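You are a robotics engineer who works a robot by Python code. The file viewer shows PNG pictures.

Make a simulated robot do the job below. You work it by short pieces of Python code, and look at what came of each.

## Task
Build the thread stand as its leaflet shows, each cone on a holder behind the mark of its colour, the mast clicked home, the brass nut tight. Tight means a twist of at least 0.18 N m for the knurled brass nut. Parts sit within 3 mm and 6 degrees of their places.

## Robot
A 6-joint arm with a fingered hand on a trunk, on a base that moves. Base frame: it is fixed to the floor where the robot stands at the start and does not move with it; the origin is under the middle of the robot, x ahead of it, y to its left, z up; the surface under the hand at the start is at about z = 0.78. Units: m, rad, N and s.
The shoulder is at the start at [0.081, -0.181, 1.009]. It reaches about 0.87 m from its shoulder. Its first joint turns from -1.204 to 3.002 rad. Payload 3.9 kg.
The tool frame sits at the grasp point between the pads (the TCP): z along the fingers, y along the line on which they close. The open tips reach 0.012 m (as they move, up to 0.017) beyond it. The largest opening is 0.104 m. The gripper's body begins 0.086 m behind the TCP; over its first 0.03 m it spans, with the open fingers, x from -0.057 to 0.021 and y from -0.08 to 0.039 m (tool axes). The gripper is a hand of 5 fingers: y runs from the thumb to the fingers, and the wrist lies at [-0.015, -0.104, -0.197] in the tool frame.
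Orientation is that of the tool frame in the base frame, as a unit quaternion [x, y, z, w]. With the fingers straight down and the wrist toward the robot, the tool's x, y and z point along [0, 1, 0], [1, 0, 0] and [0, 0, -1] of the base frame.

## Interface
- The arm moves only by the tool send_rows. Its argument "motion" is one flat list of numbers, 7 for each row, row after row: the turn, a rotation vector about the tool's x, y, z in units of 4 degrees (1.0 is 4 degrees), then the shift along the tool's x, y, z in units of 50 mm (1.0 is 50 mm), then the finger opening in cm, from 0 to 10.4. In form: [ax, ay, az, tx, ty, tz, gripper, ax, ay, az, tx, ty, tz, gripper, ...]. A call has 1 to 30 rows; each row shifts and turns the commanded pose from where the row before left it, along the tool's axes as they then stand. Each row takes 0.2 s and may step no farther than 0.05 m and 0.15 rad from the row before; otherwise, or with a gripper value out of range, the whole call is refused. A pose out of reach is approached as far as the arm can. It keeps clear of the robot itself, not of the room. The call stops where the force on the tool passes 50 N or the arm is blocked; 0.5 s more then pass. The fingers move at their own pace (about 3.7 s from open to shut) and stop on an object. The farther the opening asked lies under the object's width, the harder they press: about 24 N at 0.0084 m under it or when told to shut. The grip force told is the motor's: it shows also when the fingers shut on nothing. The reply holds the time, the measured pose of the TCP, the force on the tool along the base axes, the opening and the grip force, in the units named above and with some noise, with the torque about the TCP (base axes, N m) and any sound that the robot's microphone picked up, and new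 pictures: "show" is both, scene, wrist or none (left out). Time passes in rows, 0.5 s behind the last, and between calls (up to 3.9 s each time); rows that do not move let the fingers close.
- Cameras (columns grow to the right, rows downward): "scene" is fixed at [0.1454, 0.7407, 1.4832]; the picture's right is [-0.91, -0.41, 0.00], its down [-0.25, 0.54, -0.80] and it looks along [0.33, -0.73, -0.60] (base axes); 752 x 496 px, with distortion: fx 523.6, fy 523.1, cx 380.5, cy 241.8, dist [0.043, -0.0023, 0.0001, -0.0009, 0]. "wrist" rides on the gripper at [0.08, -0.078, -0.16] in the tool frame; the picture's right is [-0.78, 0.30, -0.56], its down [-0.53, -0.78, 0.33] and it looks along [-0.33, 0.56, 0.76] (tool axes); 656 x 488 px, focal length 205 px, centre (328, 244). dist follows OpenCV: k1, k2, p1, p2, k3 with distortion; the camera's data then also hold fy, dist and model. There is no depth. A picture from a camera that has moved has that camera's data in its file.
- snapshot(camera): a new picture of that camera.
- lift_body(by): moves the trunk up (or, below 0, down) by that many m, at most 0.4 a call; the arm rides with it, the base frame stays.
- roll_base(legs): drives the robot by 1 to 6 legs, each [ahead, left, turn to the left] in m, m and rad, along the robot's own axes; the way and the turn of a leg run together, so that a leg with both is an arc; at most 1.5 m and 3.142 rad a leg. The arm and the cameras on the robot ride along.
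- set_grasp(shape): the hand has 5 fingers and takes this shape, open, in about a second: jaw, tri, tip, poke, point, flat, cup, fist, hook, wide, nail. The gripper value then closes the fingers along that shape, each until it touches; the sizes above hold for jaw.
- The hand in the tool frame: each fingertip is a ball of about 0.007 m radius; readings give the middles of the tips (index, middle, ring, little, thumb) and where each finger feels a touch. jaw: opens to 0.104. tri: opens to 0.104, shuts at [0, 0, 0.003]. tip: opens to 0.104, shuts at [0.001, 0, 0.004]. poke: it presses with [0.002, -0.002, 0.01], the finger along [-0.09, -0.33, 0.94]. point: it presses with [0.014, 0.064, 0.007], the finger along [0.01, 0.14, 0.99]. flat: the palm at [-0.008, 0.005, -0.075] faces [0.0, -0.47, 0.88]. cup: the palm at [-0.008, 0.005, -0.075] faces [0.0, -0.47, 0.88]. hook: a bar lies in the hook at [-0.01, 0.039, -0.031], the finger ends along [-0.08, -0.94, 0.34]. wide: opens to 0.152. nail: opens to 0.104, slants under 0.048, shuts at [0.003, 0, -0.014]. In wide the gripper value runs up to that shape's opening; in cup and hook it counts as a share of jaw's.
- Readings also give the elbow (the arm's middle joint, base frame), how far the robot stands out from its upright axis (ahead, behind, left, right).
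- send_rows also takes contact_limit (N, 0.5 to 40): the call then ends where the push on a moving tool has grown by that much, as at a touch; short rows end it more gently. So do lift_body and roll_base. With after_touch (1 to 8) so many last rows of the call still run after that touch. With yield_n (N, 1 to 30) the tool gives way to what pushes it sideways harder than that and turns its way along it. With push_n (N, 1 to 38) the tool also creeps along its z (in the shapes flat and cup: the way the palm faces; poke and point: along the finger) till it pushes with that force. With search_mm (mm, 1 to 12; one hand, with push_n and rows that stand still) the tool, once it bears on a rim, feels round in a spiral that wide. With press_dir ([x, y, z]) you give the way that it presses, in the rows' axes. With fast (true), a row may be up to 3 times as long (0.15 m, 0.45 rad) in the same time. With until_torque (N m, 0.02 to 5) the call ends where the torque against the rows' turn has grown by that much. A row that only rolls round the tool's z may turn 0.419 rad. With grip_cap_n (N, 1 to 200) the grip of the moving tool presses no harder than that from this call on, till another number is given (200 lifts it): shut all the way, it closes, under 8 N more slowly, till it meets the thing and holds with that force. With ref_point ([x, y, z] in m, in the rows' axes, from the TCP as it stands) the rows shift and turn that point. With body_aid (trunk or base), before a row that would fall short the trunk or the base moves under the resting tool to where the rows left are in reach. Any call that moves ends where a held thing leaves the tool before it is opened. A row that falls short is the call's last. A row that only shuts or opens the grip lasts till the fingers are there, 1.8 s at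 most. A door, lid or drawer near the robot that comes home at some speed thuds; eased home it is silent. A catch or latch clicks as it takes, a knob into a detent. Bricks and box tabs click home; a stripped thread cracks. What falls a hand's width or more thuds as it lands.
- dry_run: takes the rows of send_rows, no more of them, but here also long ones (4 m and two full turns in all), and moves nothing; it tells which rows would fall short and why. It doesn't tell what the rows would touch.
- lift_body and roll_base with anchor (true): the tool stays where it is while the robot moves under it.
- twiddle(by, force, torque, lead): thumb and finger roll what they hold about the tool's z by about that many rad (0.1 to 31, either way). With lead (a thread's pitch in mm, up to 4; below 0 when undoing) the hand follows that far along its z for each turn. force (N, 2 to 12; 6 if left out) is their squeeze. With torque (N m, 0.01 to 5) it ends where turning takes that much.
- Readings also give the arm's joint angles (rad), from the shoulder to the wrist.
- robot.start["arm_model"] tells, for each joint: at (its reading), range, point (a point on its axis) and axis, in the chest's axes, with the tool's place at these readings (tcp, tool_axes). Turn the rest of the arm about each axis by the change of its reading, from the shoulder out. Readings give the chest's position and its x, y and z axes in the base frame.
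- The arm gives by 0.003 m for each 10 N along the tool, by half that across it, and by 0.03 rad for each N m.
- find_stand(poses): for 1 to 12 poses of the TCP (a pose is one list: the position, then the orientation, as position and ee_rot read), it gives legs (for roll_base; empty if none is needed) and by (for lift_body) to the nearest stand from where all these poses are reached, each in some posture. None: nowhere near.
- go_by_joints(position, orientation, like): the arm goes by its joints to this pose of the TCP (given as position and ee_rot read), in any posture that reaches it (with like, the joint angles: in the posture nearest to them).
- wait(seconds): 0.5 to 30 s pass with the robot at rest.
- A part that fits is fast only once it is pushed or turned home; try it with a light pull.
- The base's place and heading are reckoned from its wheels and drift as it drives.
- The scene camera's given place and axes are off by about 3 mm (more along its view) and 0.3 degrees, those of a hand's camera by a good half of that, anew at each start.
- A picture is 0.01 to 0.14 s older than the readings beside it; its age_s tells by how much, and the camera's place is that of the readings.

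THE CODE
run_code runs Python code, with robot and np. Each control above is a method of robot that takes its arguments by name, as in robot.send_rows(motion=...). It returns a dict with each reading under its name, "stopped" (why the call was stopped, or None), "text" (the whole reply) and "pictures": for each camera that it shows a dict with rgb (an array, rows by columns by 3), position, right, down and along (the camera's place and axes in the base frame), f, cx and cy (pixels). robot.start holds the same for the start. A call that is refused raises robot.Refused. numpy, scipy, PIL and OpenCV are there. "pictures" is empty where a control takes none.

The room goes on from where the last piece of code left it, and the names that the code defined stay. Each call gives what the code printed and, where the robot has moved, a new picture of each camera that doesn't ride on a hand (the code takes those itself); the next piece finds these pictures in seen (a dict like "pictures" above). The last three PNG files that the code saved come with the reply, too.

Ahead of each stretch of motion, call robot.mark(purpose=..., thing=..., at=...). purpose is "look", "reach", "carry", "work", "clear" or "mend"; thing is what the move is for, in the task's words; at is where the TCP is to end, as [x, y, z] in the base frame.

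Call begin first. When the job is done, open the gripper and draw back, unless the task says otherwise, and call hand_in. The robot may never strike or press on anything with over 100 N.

Request:
begin()

```text
The code runs in /workdir/runs/start0.
time_s: 0.0
position: [0.318, -0.3771, 1.1086]
ee_rot: [0.706, 0.708, 0.002, -0.001]
force: [-0.9, 0.1, 0.2]
moment: [0.01, -0.01, 0.0]
finger_gap: 0.1039
finger_force: 0.1
shape: jaw
fingertips: [[0.0061, 0.0581, 0.0031], [-0.0106, 0.0583, 0.0042], [-0.0279, 0.059, -0.0001], [-0.0429, 0.0571, -0.0181], [-0.0006, -0.059, 0.0015]]
joint angles: [1.248, 1.993, 0.0, 2.225, 2.098, -1.59, 0.586]
elbow: [-0.0142, -0.4817, 1.1103]
trunk travel left (down, up): [-0.132, 0.325]
robot x, y, heading: [-0.0027, -0.0003, 0.002]
stands out: [0.395, 0.284, 0.284, 0.567]
chest position: [0.0435, -0.0028, 1.0191]
chest axes: [[0.9623, 0.001, -0.2719], [0.0, 1.0, 0.0037], [0.2719, -0.0035, 0.9623]]
at 0 s; pictures: scene
```

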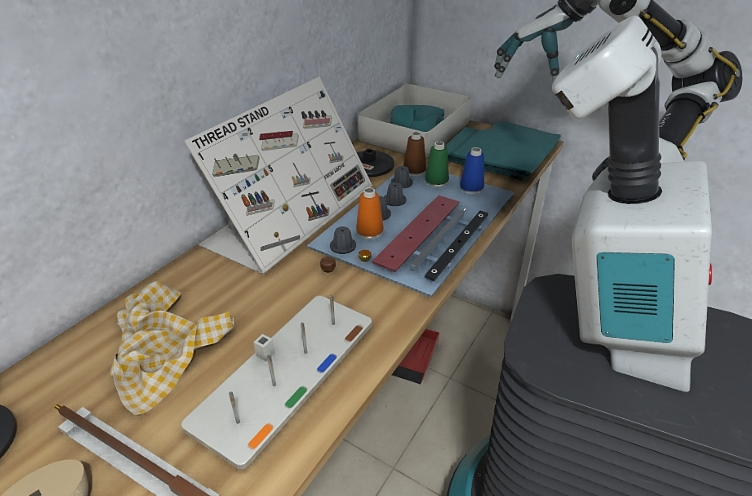

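```python
import numpy as np, cv2, os
from PIL import Image
print(os.getcwd(), os.listdir('.'))
s=robot.start
for k,v in s.items():
    if k not in('pictures','text'): print(k,v)
for k,v in s['pictures'].items():
    print(k,{a:(b if a!='rgb' else b.shape) for a,b in v.items()})
sc=s['pictures']['scene']
def crop(p,x0,y0,x1,y1,k,name):
    rgb=p['rgb'] if isinstance(p,dict) else p
    im=Image.fromarray(rgb[y0:y1,x0:x1]).resize((int((x1-x0)*k),int((y1-y0)*k)),Image.LANCZOS); im.save(name)
crop(sc,170,65,390,285,5,'a.png')
crop(sc,290,115,530,305,5,'b.png')
w=robot.snapshot(camera='wrist')
print(w['text'])
wp=w['pictures']['wrist']
print({a:(b if a!='rgb' else b.shape) for a,b in wp.items()})
crop(wp,0,0,656,488,2,'c.png')
```

```text
/workdir/runs/start0 ['now.json', '.link', '.new', '.mark', '.shown', 'printed.txt', 'pics']
stopped None
time_s 0.0
position [0.318, -0.3771, 1.1086]
ee_rot [0.706, 0.708, 0.002, -0.001]
force [-0.9, 0.1, 0.2]
moment [0.01, -0.01, 0.0]
finger_gap 0.1039
finger_force 0.1
shape jaw
fingertips [[0.0061, 0.0581, 0.0031], [-0.0106, 0.0583, 0.0042], [-0.0279, 0.059, -0.0001], [-0.0429, 0.0571, -0.0181], [-0.0006, -0.059, 0.0015]]
joint angles [1.248, 1.993, 0.0, 2.225, 2.098, -1.59, 0.586]
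elbow [-0.0142, -0.4817, 1.1103]
trunk travel left (down, up) [-0.132, 0.325]
robot x, y, heading [-0.0027, -0.0003, 0.002]
stands out [0.395, 0.284, 0.284, 0.567]
chest position [0.0435, -0.0028, 1.0191]
chest axes [[0.9623, 0.001, -0.2719], [0.0, 1.0, 0.0037], [0.2719, -0.0035, 0.9623]]
arm_model {'at': [1.24756, 1.99317, 0.0, 2.22529, 2.09789, -1.58947, 0.58643], 'range': [[-1.15192, 2.96706], [-0.40143, 2.56563], [0.0, 0.0], [0.03491, 2.51327], [-2.86234, 2.86234], [-2.00713, 2.00713], [-3.00197, 3.00197]], 'point': [[0.0386, -0.1079, 0.0012], [0.0386, -0.1776, 0.0015], [-0.0001, -0.2681, 0.0147], [-0.081, -0.4791, 0.0738], [-0.0371, -0.4466, 0.1594], [0.0842, -0.383, 0.3253], [0.128, -0.3832, 0.292]], 'axis': [[-0.001, -1.0, 0.0035], [-0.3167, -0.003, -0.9485], [0.0, 0.0, 0.0], [-0.8648, 0.4118, 0.2874], [0.4885, 0.5571, 0.6716], [0.3343, -0.8304, 0.4457], [0.7968, -0.0036, -0.6043]], 'slides': [False, False, False, False, False, False, False], 'tcp': [0.2385, -0.369, 0.1639], 'tool_axes': [[0.0002, 1.0, -0.0058], [0.9621, 0.0014, 0.2727], [0.2727, -0.0056, -0.9621]]}
scene {'position': array([0.1454, 0.7407, 1.4832]), 'right': array([-0.9112, -0.4119,  0.    ]), 'down': array([-0.2456,  0.5435, -0.8027]), 'along': array([ 0.3306, -0.7314, -0.5964]), 'f': 523.6, 'cx': 380.5, 'cy': 241.8, 'fy': 523.1, 'dist': array([ 0.043 , -0.0023,  0.0001, -0.0009,  0.    ]), 'model': 'radial', 'age_s': 0.099, 'rgb': (496, 752, 3)}
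wrist {'position': array([ 0.2406, -0.2987,  1.2661]), 'right': array([ 0.2976, -0.777 ,  0.5547]), 'down': array([-0.7754, -0.5357, -0.3344]), 'along': array([ 0.5569, -0.3306, -0.7619]), 'f': 205.4, 'cx': 328.0, 'cy': 244.0, 'age_s': 0.038, 'rgb': (488, 656, 3)}
taken
{'position': array([ 0.2406, -0.2987,  1.2661]), 'right': array([ 0.2976, -0.777 ,  0.5547]), 'down': array([-0.7754, -0.5357, -0.3344]), 'along': array([ 0.5569, -0.3306, -0.7619]), 'f': 205.4, 'cx': 328.0, 'cy': 244.0, 'age_s': 0.038, 'rgb': (488, 656, 3)}
at 0 s; pictures: a.png, b.png, c.png
```

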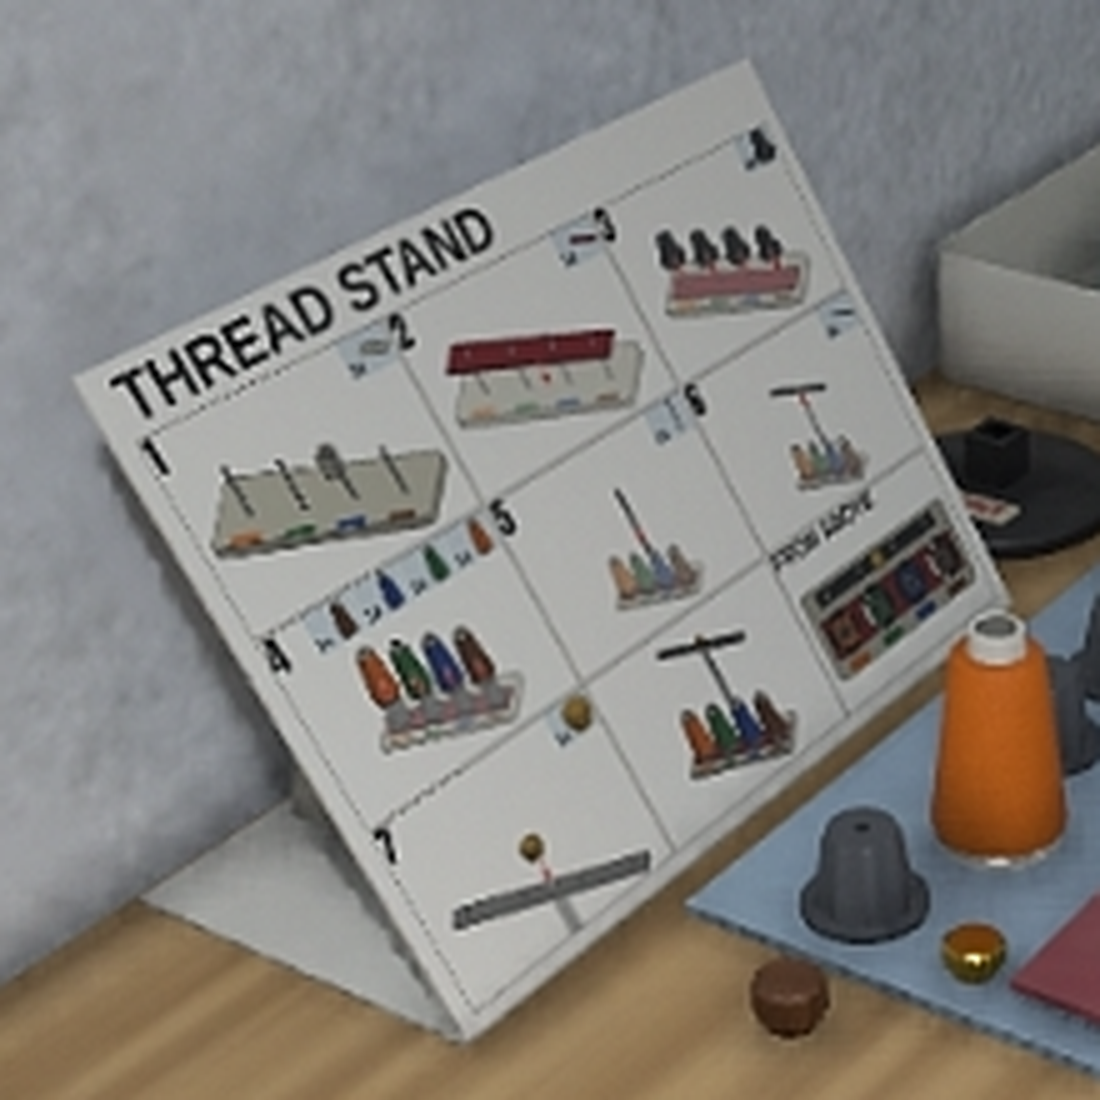

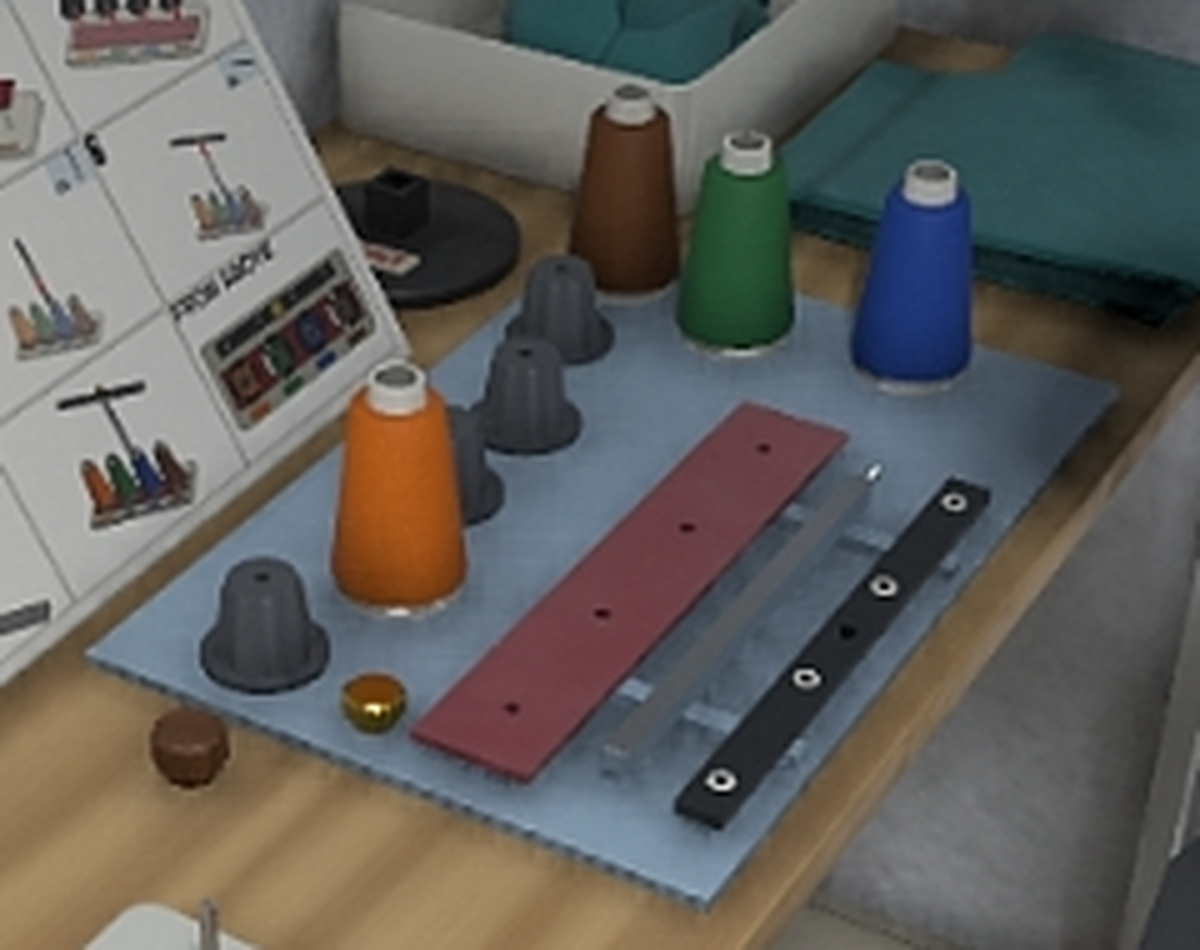

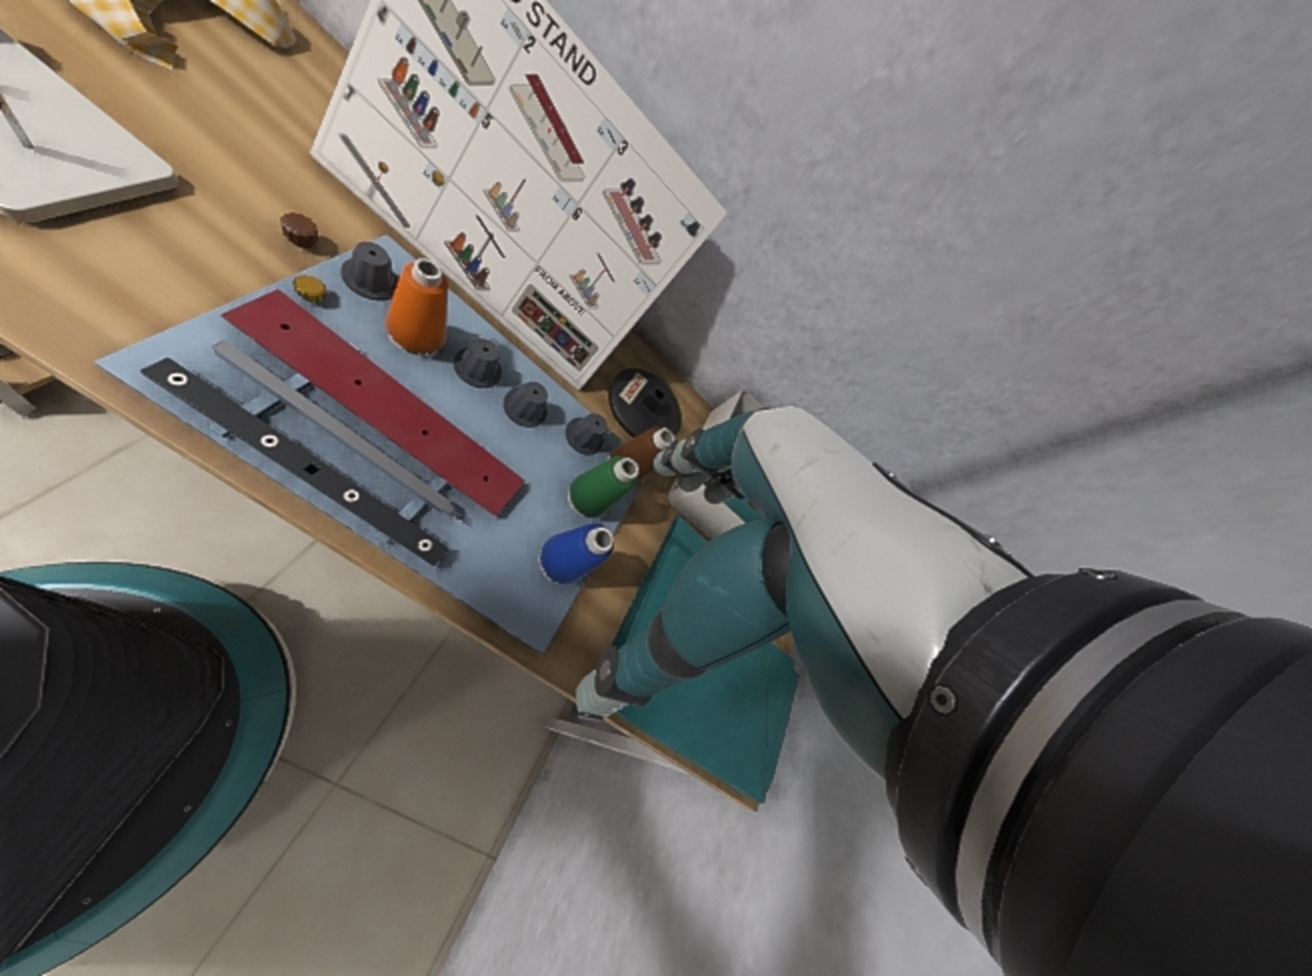

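```python
from scipy.spatial.transform import Rotation as Rot
np.set_printoptions(precision=4,suppress=True,linewidth=160)
def snap(cam,n=6):
    acc=None;ps=[]
    for i in range(n):
        p=robot.snapshot(camera=cam)['pictures'][cam]; ps.append(p)
        acc=p['rgb'].astype(float) if acc is None else acc+p['rgb']
    q=dict(ps[-1]); q['rgb']=np.clip(acc/n+0.5,0,255).astype(np.uint8)
    for k in('position','right','down','along'): q[k]=np.mean([p[k] for p in ps],0)
    return q
def camR(p):
    M=np.array([p['right'],p['down'],p['along']]);u,s,vt=np.linalg.svd(M);return u@vt
def camK(p): return np.array([[p['f'],0,p['cx']],[0,p.get('fy',p['f']),p['cy']],[0,0,1.]])
def proj(p,X):
    X=np.atleast_2d(np.array(X,float)); c=(X-p['position'])@camR(p).T
    x=c[:,0]/c[:,2];y=c[:,1]/c[:,2]
    d=p.get('dist')
    if d is not None:
        r2=x*x+y*y;k=1+d[0]*r2+d[1]*r2*r2+d[4]*r2**3
        x,y=x*k+2*d[2]*x*y+d[3]*(r2+2*x*x),y*k+d[2]*(r2+2*y*y)+2*d[3]*x*y
    return np.c_[p['f']*x+p['cx'],p.get('fy',p['f'])*y+p['cy']]
def ray(p,uv):
    d=p.get('dist',np.zeros(5))
    n=cv2.undistortPoints(np.array([[uv]],float),camK(p),np.array(d,float))[0,0]
    v=camR(p).T@np.array([n[0],n[1],1.]);return v/np.linalg.norm(v)
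def onz(p,uv,z):
    v=ray(p,uv);return p['position']+v*(z-p['position'][2])/v[2]
def tri(obs):
    A=np.zeros((3,3));b=np.zeros(3)
    for p,uv in obs:
        v=ray(p,uv);M=np.eye(3)-np.outer(v,v);A+=M;b+=M@p['position']
    X=np.linalg.solve(A,b)
    return X,[np.round(proj(p,X)[0]-uv,1) for p,uv in obs]
S0=snap('scene',12);W0=snap('wrist',12)
def rect(p,q,name,W=1200,H=1000):
    Hm=cv2.getPerspectiveTransform(np.float32(q),np.float32([[0,0],[W,0],[W,H],[0,H]]))
    Image.fromarray(cv2.warpPerspective(p['rgb'],Hm,(W,H),flags=cv2.INTER_CUBIC)).save(name)
rect(S0,[[184.5,140],[319.5,76.5],[372.5,187],[263,273]],'a.png')
crop(S0,170,280,390,480,5,'b.png')
crop(S0,0,0,752,496,2,'c.png')
print(robot.snapshot(camera='scene').keys())
```

```text
dict_keys(['stopped', 'text', 'taken', 'pictures'])
at 0 s; pictures: a.png, b.png, c.png
```

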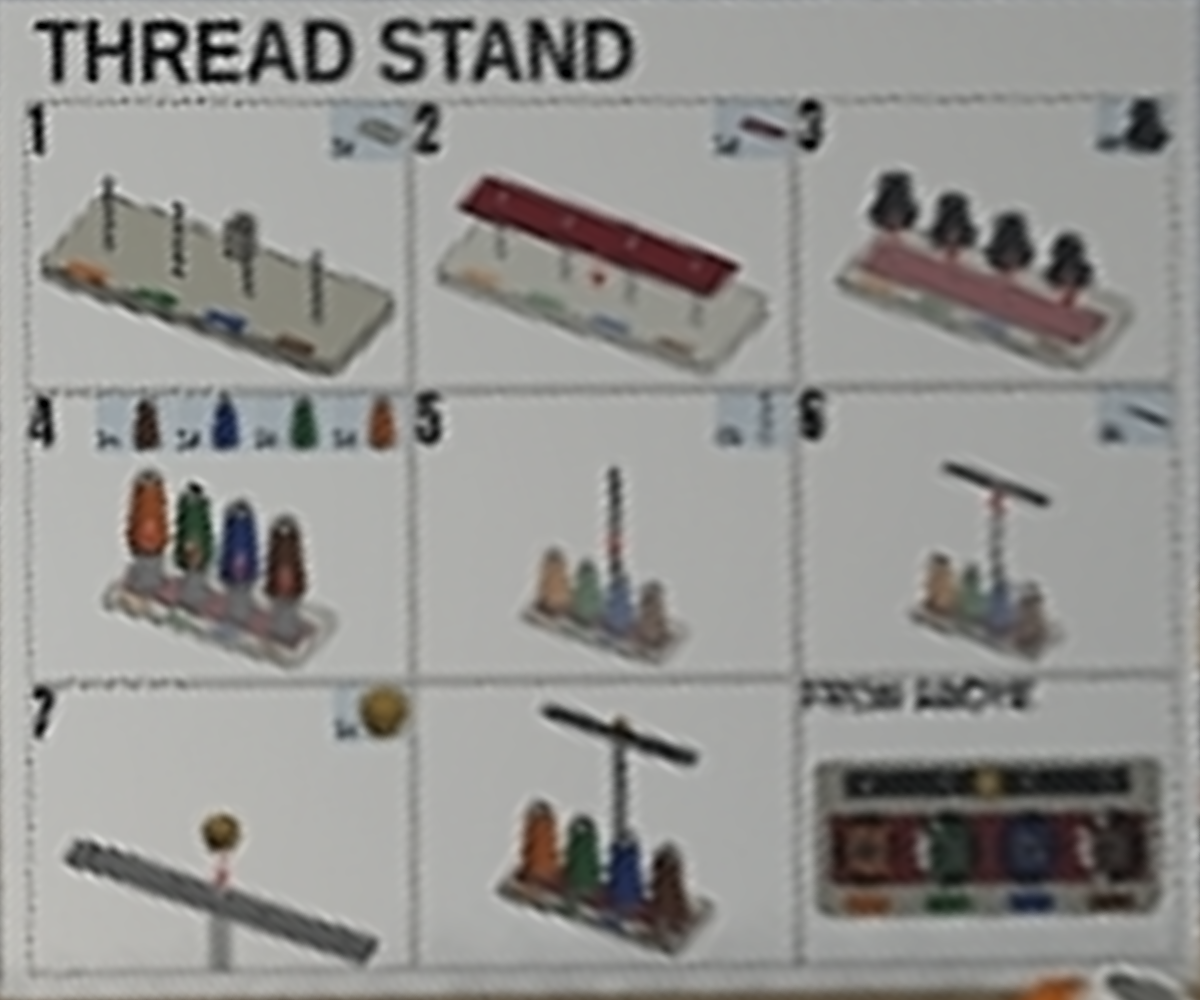

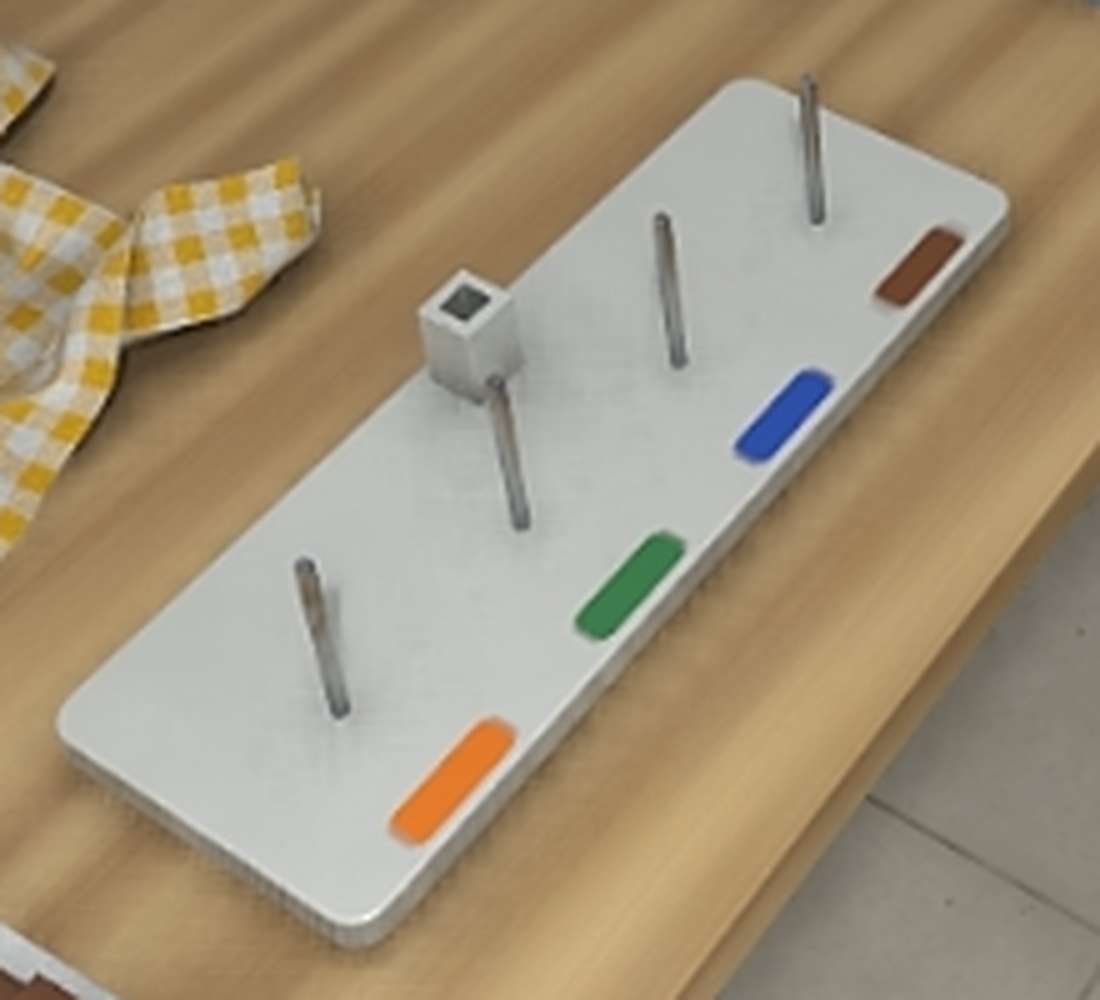

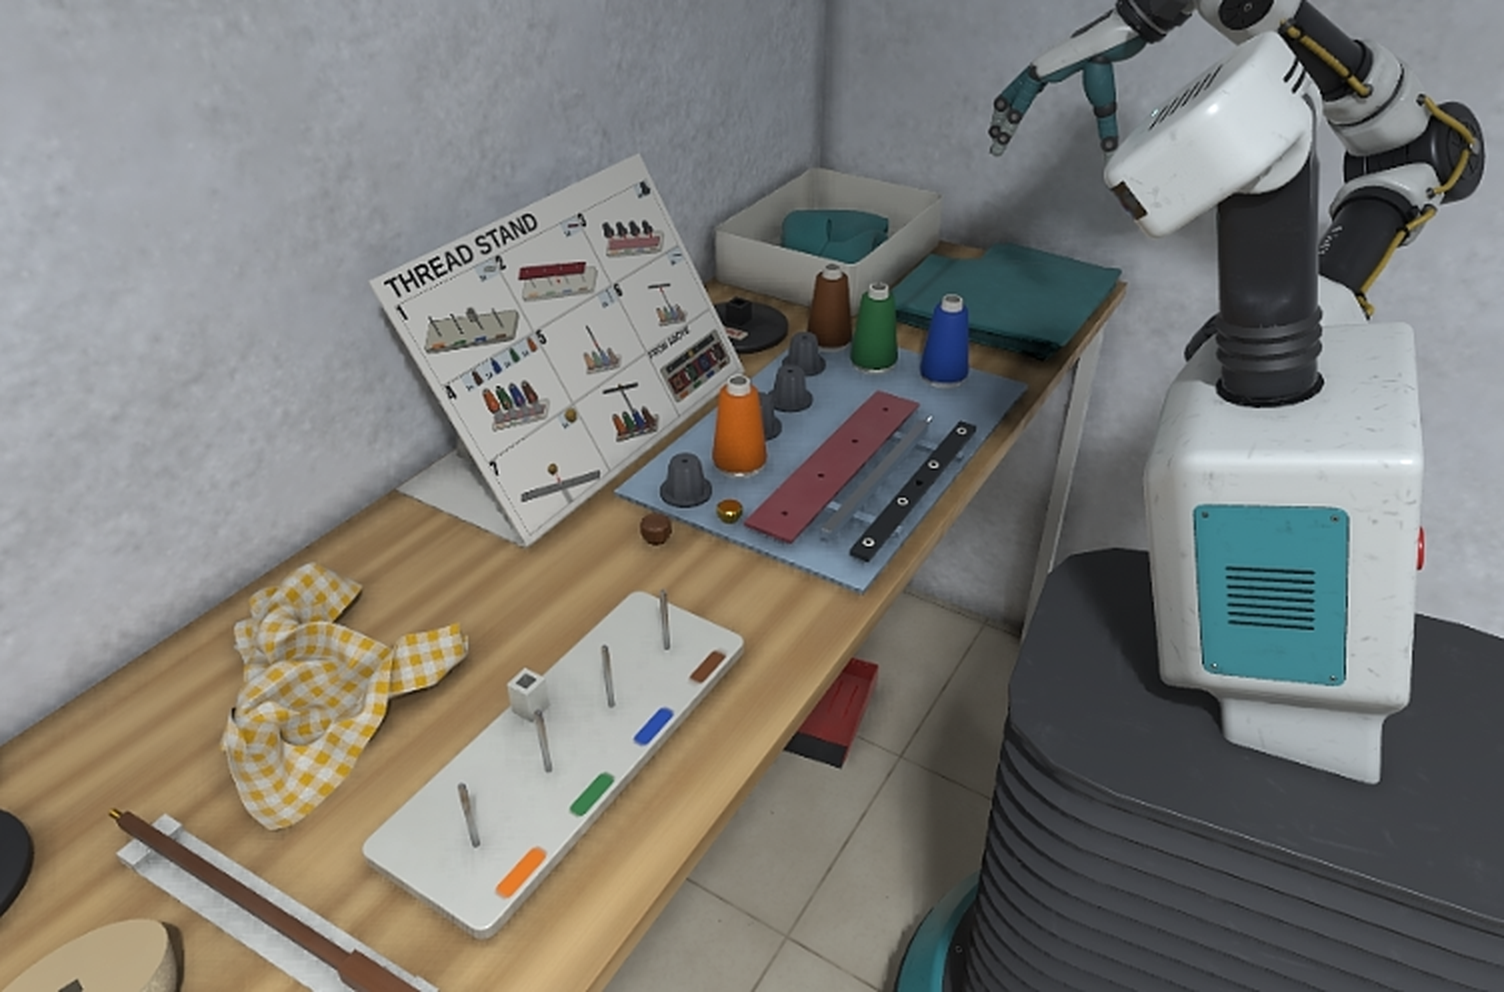

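```python
from PIL import ImageDraw
def zoom(p,x0,y0,x1,y1,k,name,pts=None,gain=1.0,gamma=1.0,lines=None,step=10):
    rgb=p['rgb']; x0=max(int(x0),0);y0=max(int(y0),0);x1=min(int(x1),rgb.shape[1]);y1=min(int(y1),rgb.shape[0])
    a=(np.clip((rgb[y0:y1,x0:x1]/255.*gain),0,1)**gamma*255).astype(np.uint8)
    im=Image.fromarray(a).resize((int((x1-x0)*k),int((y1-y0)*k)),Image.BICUBIC);d=ImageDraw.Draw(im)
    for x in range(-(-x0//step)*step,x1,step):
        d.line([((x-x0)*k,0),((x-x0)*k,8)],fill=(255,255,0));d.text(((x-x0)*k+2,8),str(x),fill=(255,255,0))
    for y in range(-(-y0//step)*step,y1,step):
        d.line([(0,(y-y0)*k),(8,(y-y0)*k)],fill=(255,255,0));d.text((10,(y-y0)*k-5),str(y),fill=(255,255,0))
    if pts is not None:
        for u,v in proj(p,pts):
            X=(u-x0)*k;Y=(v-y0)*k;d.line([(X-5,Y),(X+5,Y)],fill=(0,255,0));d.line([(X,Y-5),(X,Y+5)],fill=(0,255,0))
    if lines is not None:
        for L in lines:
            uv=proj(p,L);d.line([((u-x0)*k,(v-y0)*k) for u,v in uv],fill=(0,255,0))
    im.save(name)
zoom(S0,350,185,500,295,10,'a.png',gamma=0.8)
zoom(W0,50,100,200,220,10,'b.png',gamma=0.8)
zoom(W0,170,160,350,300,8,'c.png',gamma=0.8)
```

```text
at 0 s; pictures: a.png, b.png, c.png
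```

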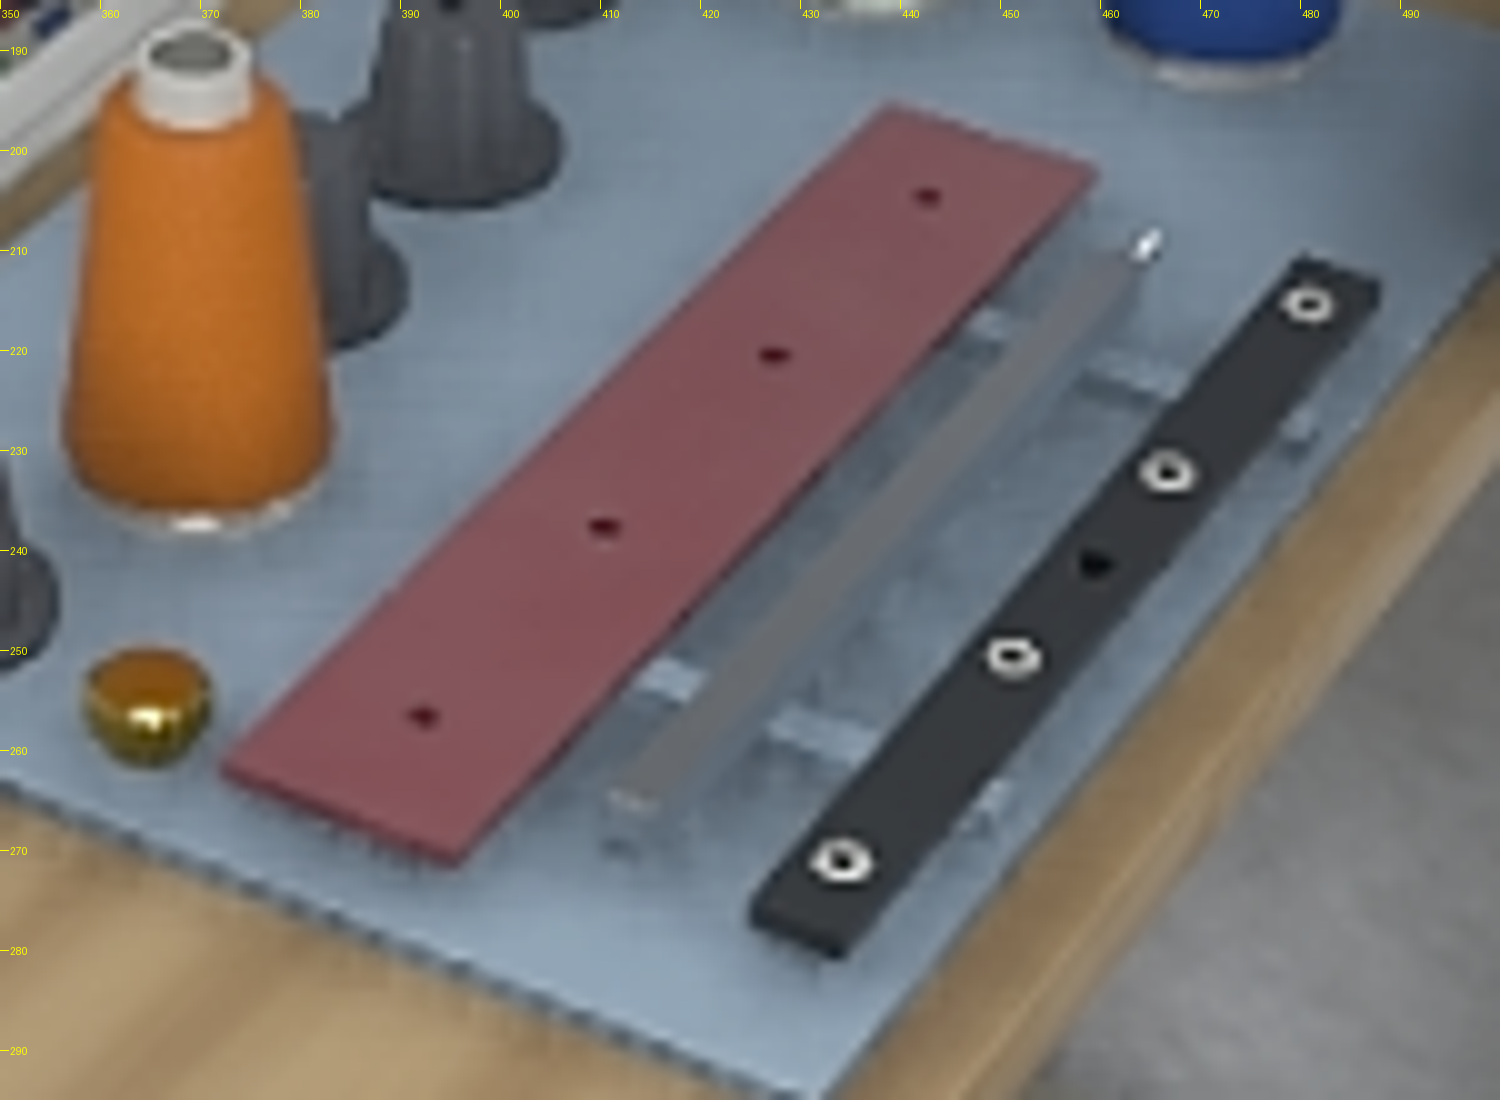

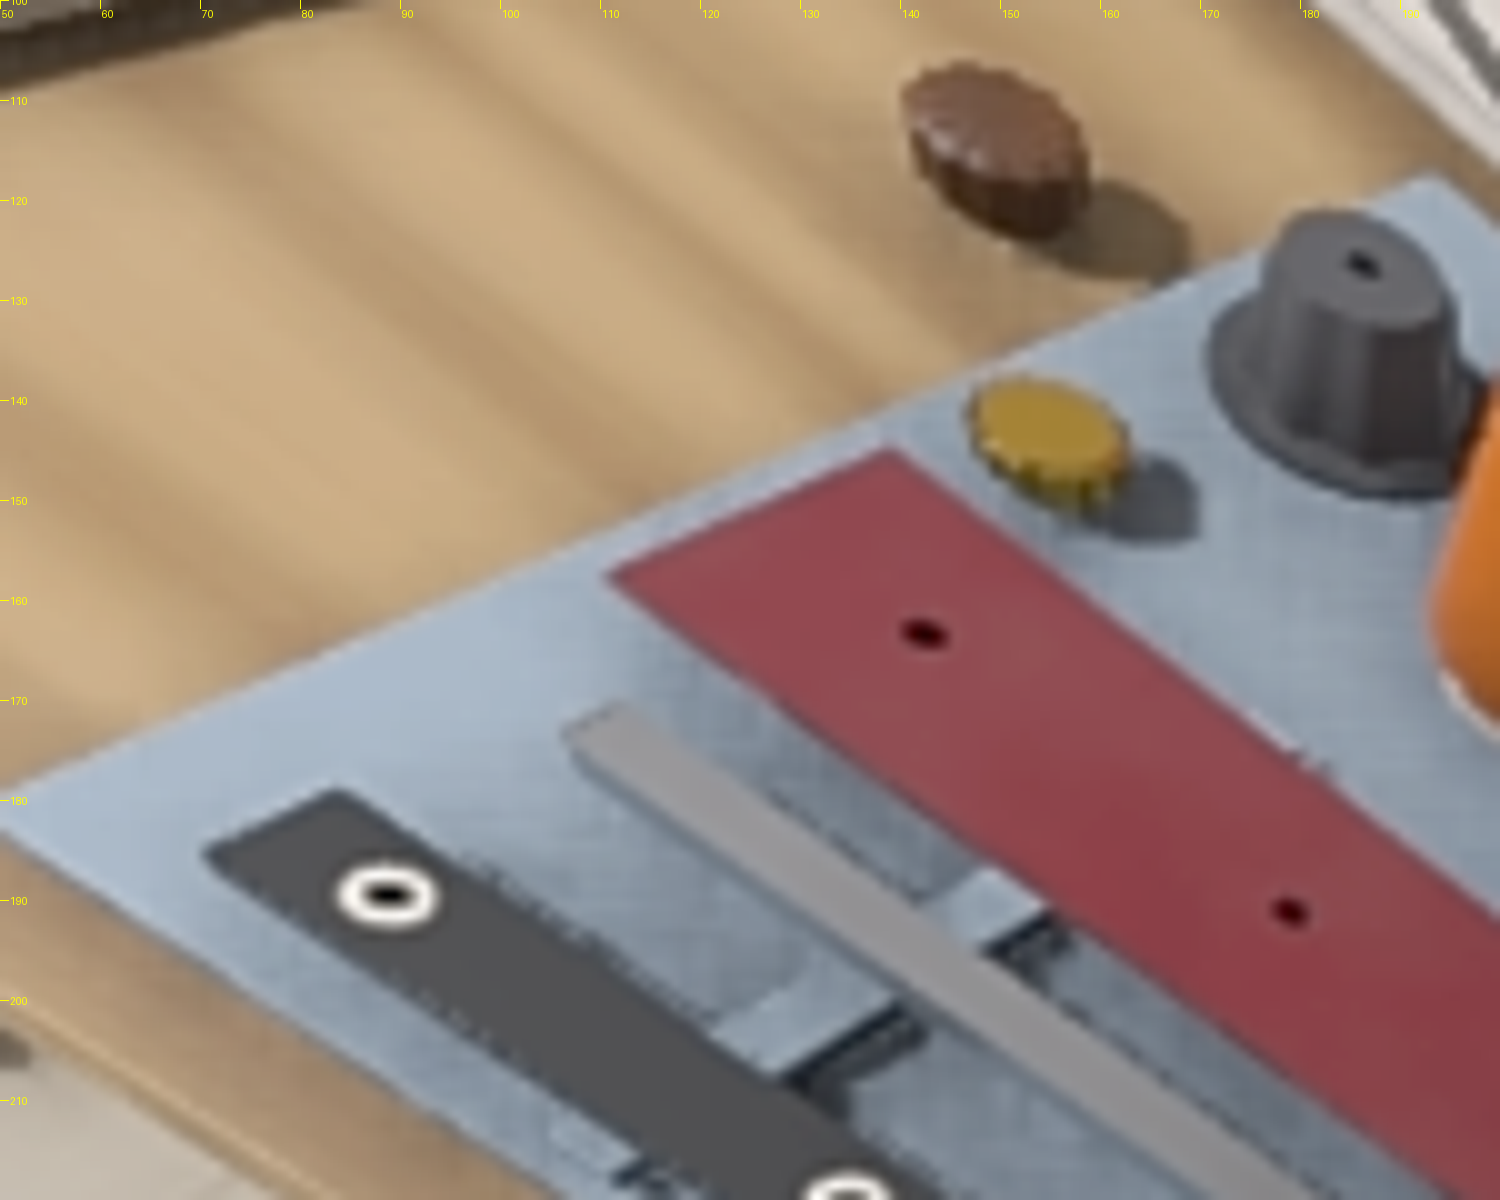

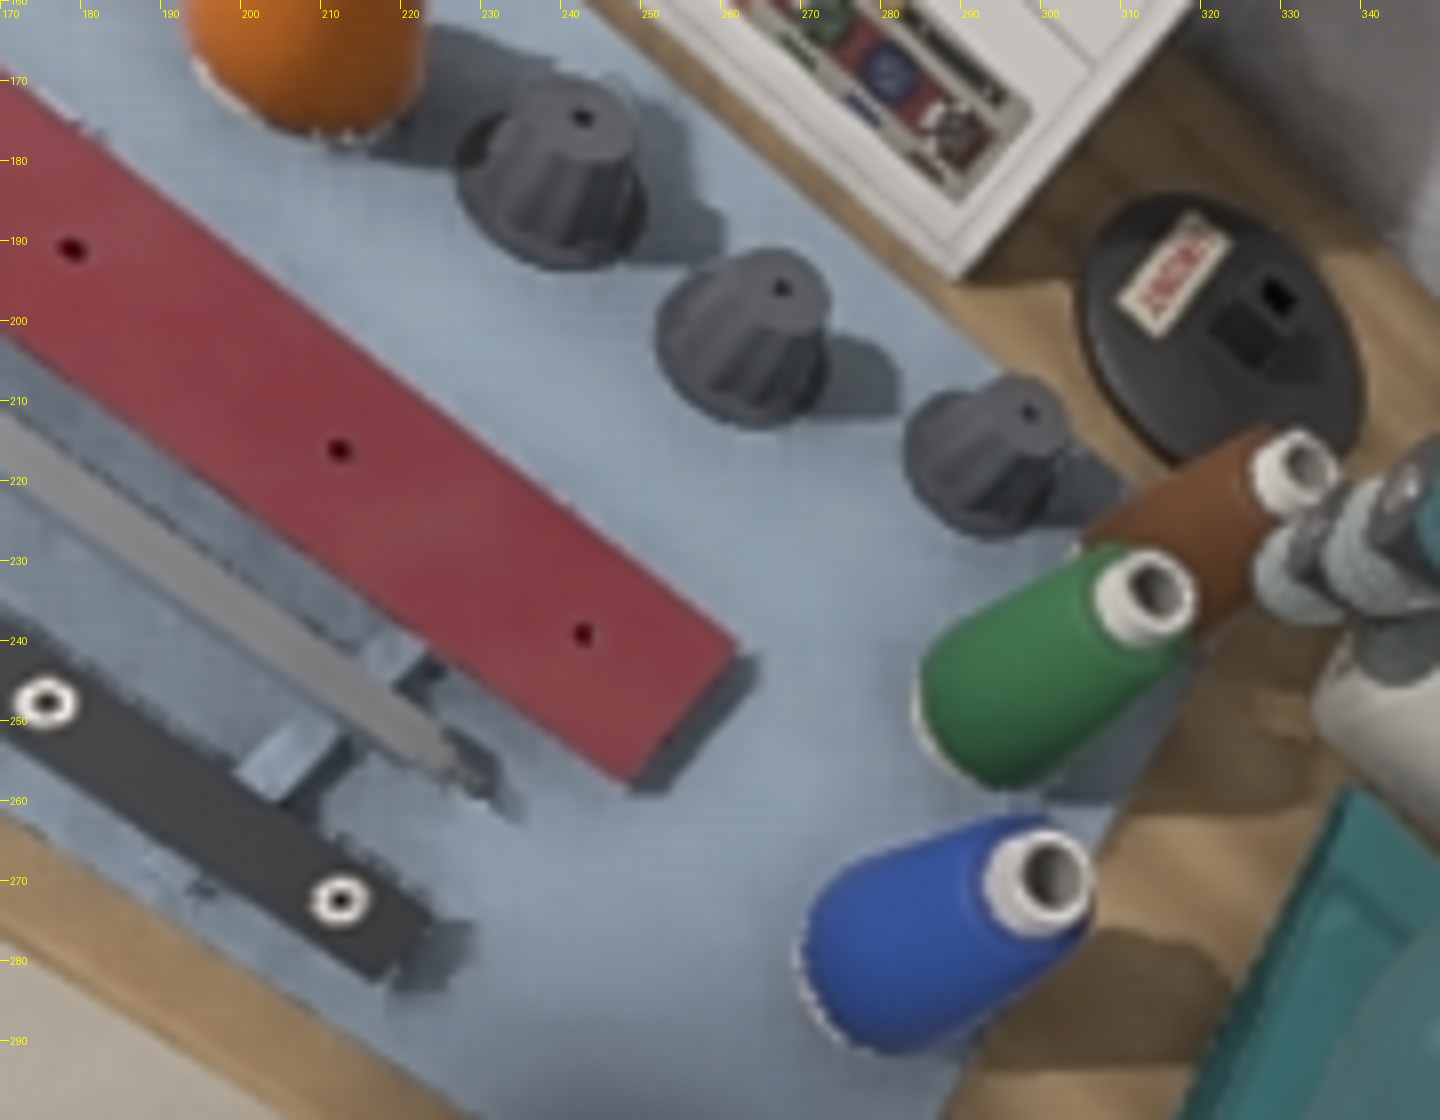

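```python
zoom(S0,310,125,490,280,8,'a.png',gamma=0.8)
zoom(W0,0,0,240,250,5,'b.png',gamma=0.8)
zoom(S0,215,285,375,435,9,'c.png')
F={'h1':((392.3,256.6),(142.4,163.4)),'h2':((410.4,237.7),(179.0,191.2)),'h3':((427.4,220.5),(212.4,216.3)),'h4':((442.8,204.6),(242.9,239.3)),
'e1':((434.2,271.1),(88.8,189.5)),'e3':((466.7,232.2),(175.8,247.8)),'e4':((480.8,215.3),(212.5,272.5)),
'c1':((371.8,261.3),(138.9,144.4)),'c2':((395.8,270.6),(110.2,157.5)),'c3':((460.2,201.8),(248.5,258.5)),'c4':((438.7,195),(262.4,240.6)),
'nut':((364.8,253.2),(154.7,142.8)),'or':((369.1,190.4),(213.8,135))}
for k,(a,b) in F.items(): print(k,*tri([(S0,a),(W0,b)]))
```

```text
h1 [ 0.4818 -0.06    0.8007] [array([-0.8, -0.6]), array([-0.7,  0.8])]
h2 [ 0.472  -0.1388  0.8004] [array([-0.7, -0.5]), array([-0.6,  0.7])]
h3 [ 0.4616 -0.2179  0.8005] [array([-0.8, -0.6]), array([-0.6,  0.8])]
h4 [ 0.4513 -0.297   0.8009] [array([-0.8, -0.6]), array([-0.6,  0.9])]
e1 [ 0.3844 -0.0478  0.8034] [array([-0.9, -0.5]), array([-0.9,  0.9])]
e3 [ 0.3646 -0.2065  0.8029] [array([-1. , -0.5]), array([-0.8,  1.1])]
e4 [ 0.3546 -0.2856  0.8029] [array([-1. , -0.4]), array([-0.8,  1.1])]
c1 [ 0.5148 -0.0287  0.8   ] [array([-0.8, -0.6]), array([-0.7,  0.8])]
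c2 [ 0.4576 -0.0218  0.7995] [array([-0.8, -0.5]), array([-0.7,  0.8])]
c3 [ 0.4184 -0.3303  0.7984] [array([-1.1, -0.6]), array([-0.7,  1.1])]
c4 [ 0.4748 -0.3353  0.8006] [array([-0.7, -0.5]), array([-0.5,  0.8])]
nut [ 0.5375 -0.0433  0.8035] [array([-0.5, -0.5]), array([-0.5,  0.6])]
or [ 0.5711 -0.1394  0.8968] [array([-0.3, -0.4]), array([-0.3,  0.5])]
at 0 s; pictures: a.png, b.png, c.png
```

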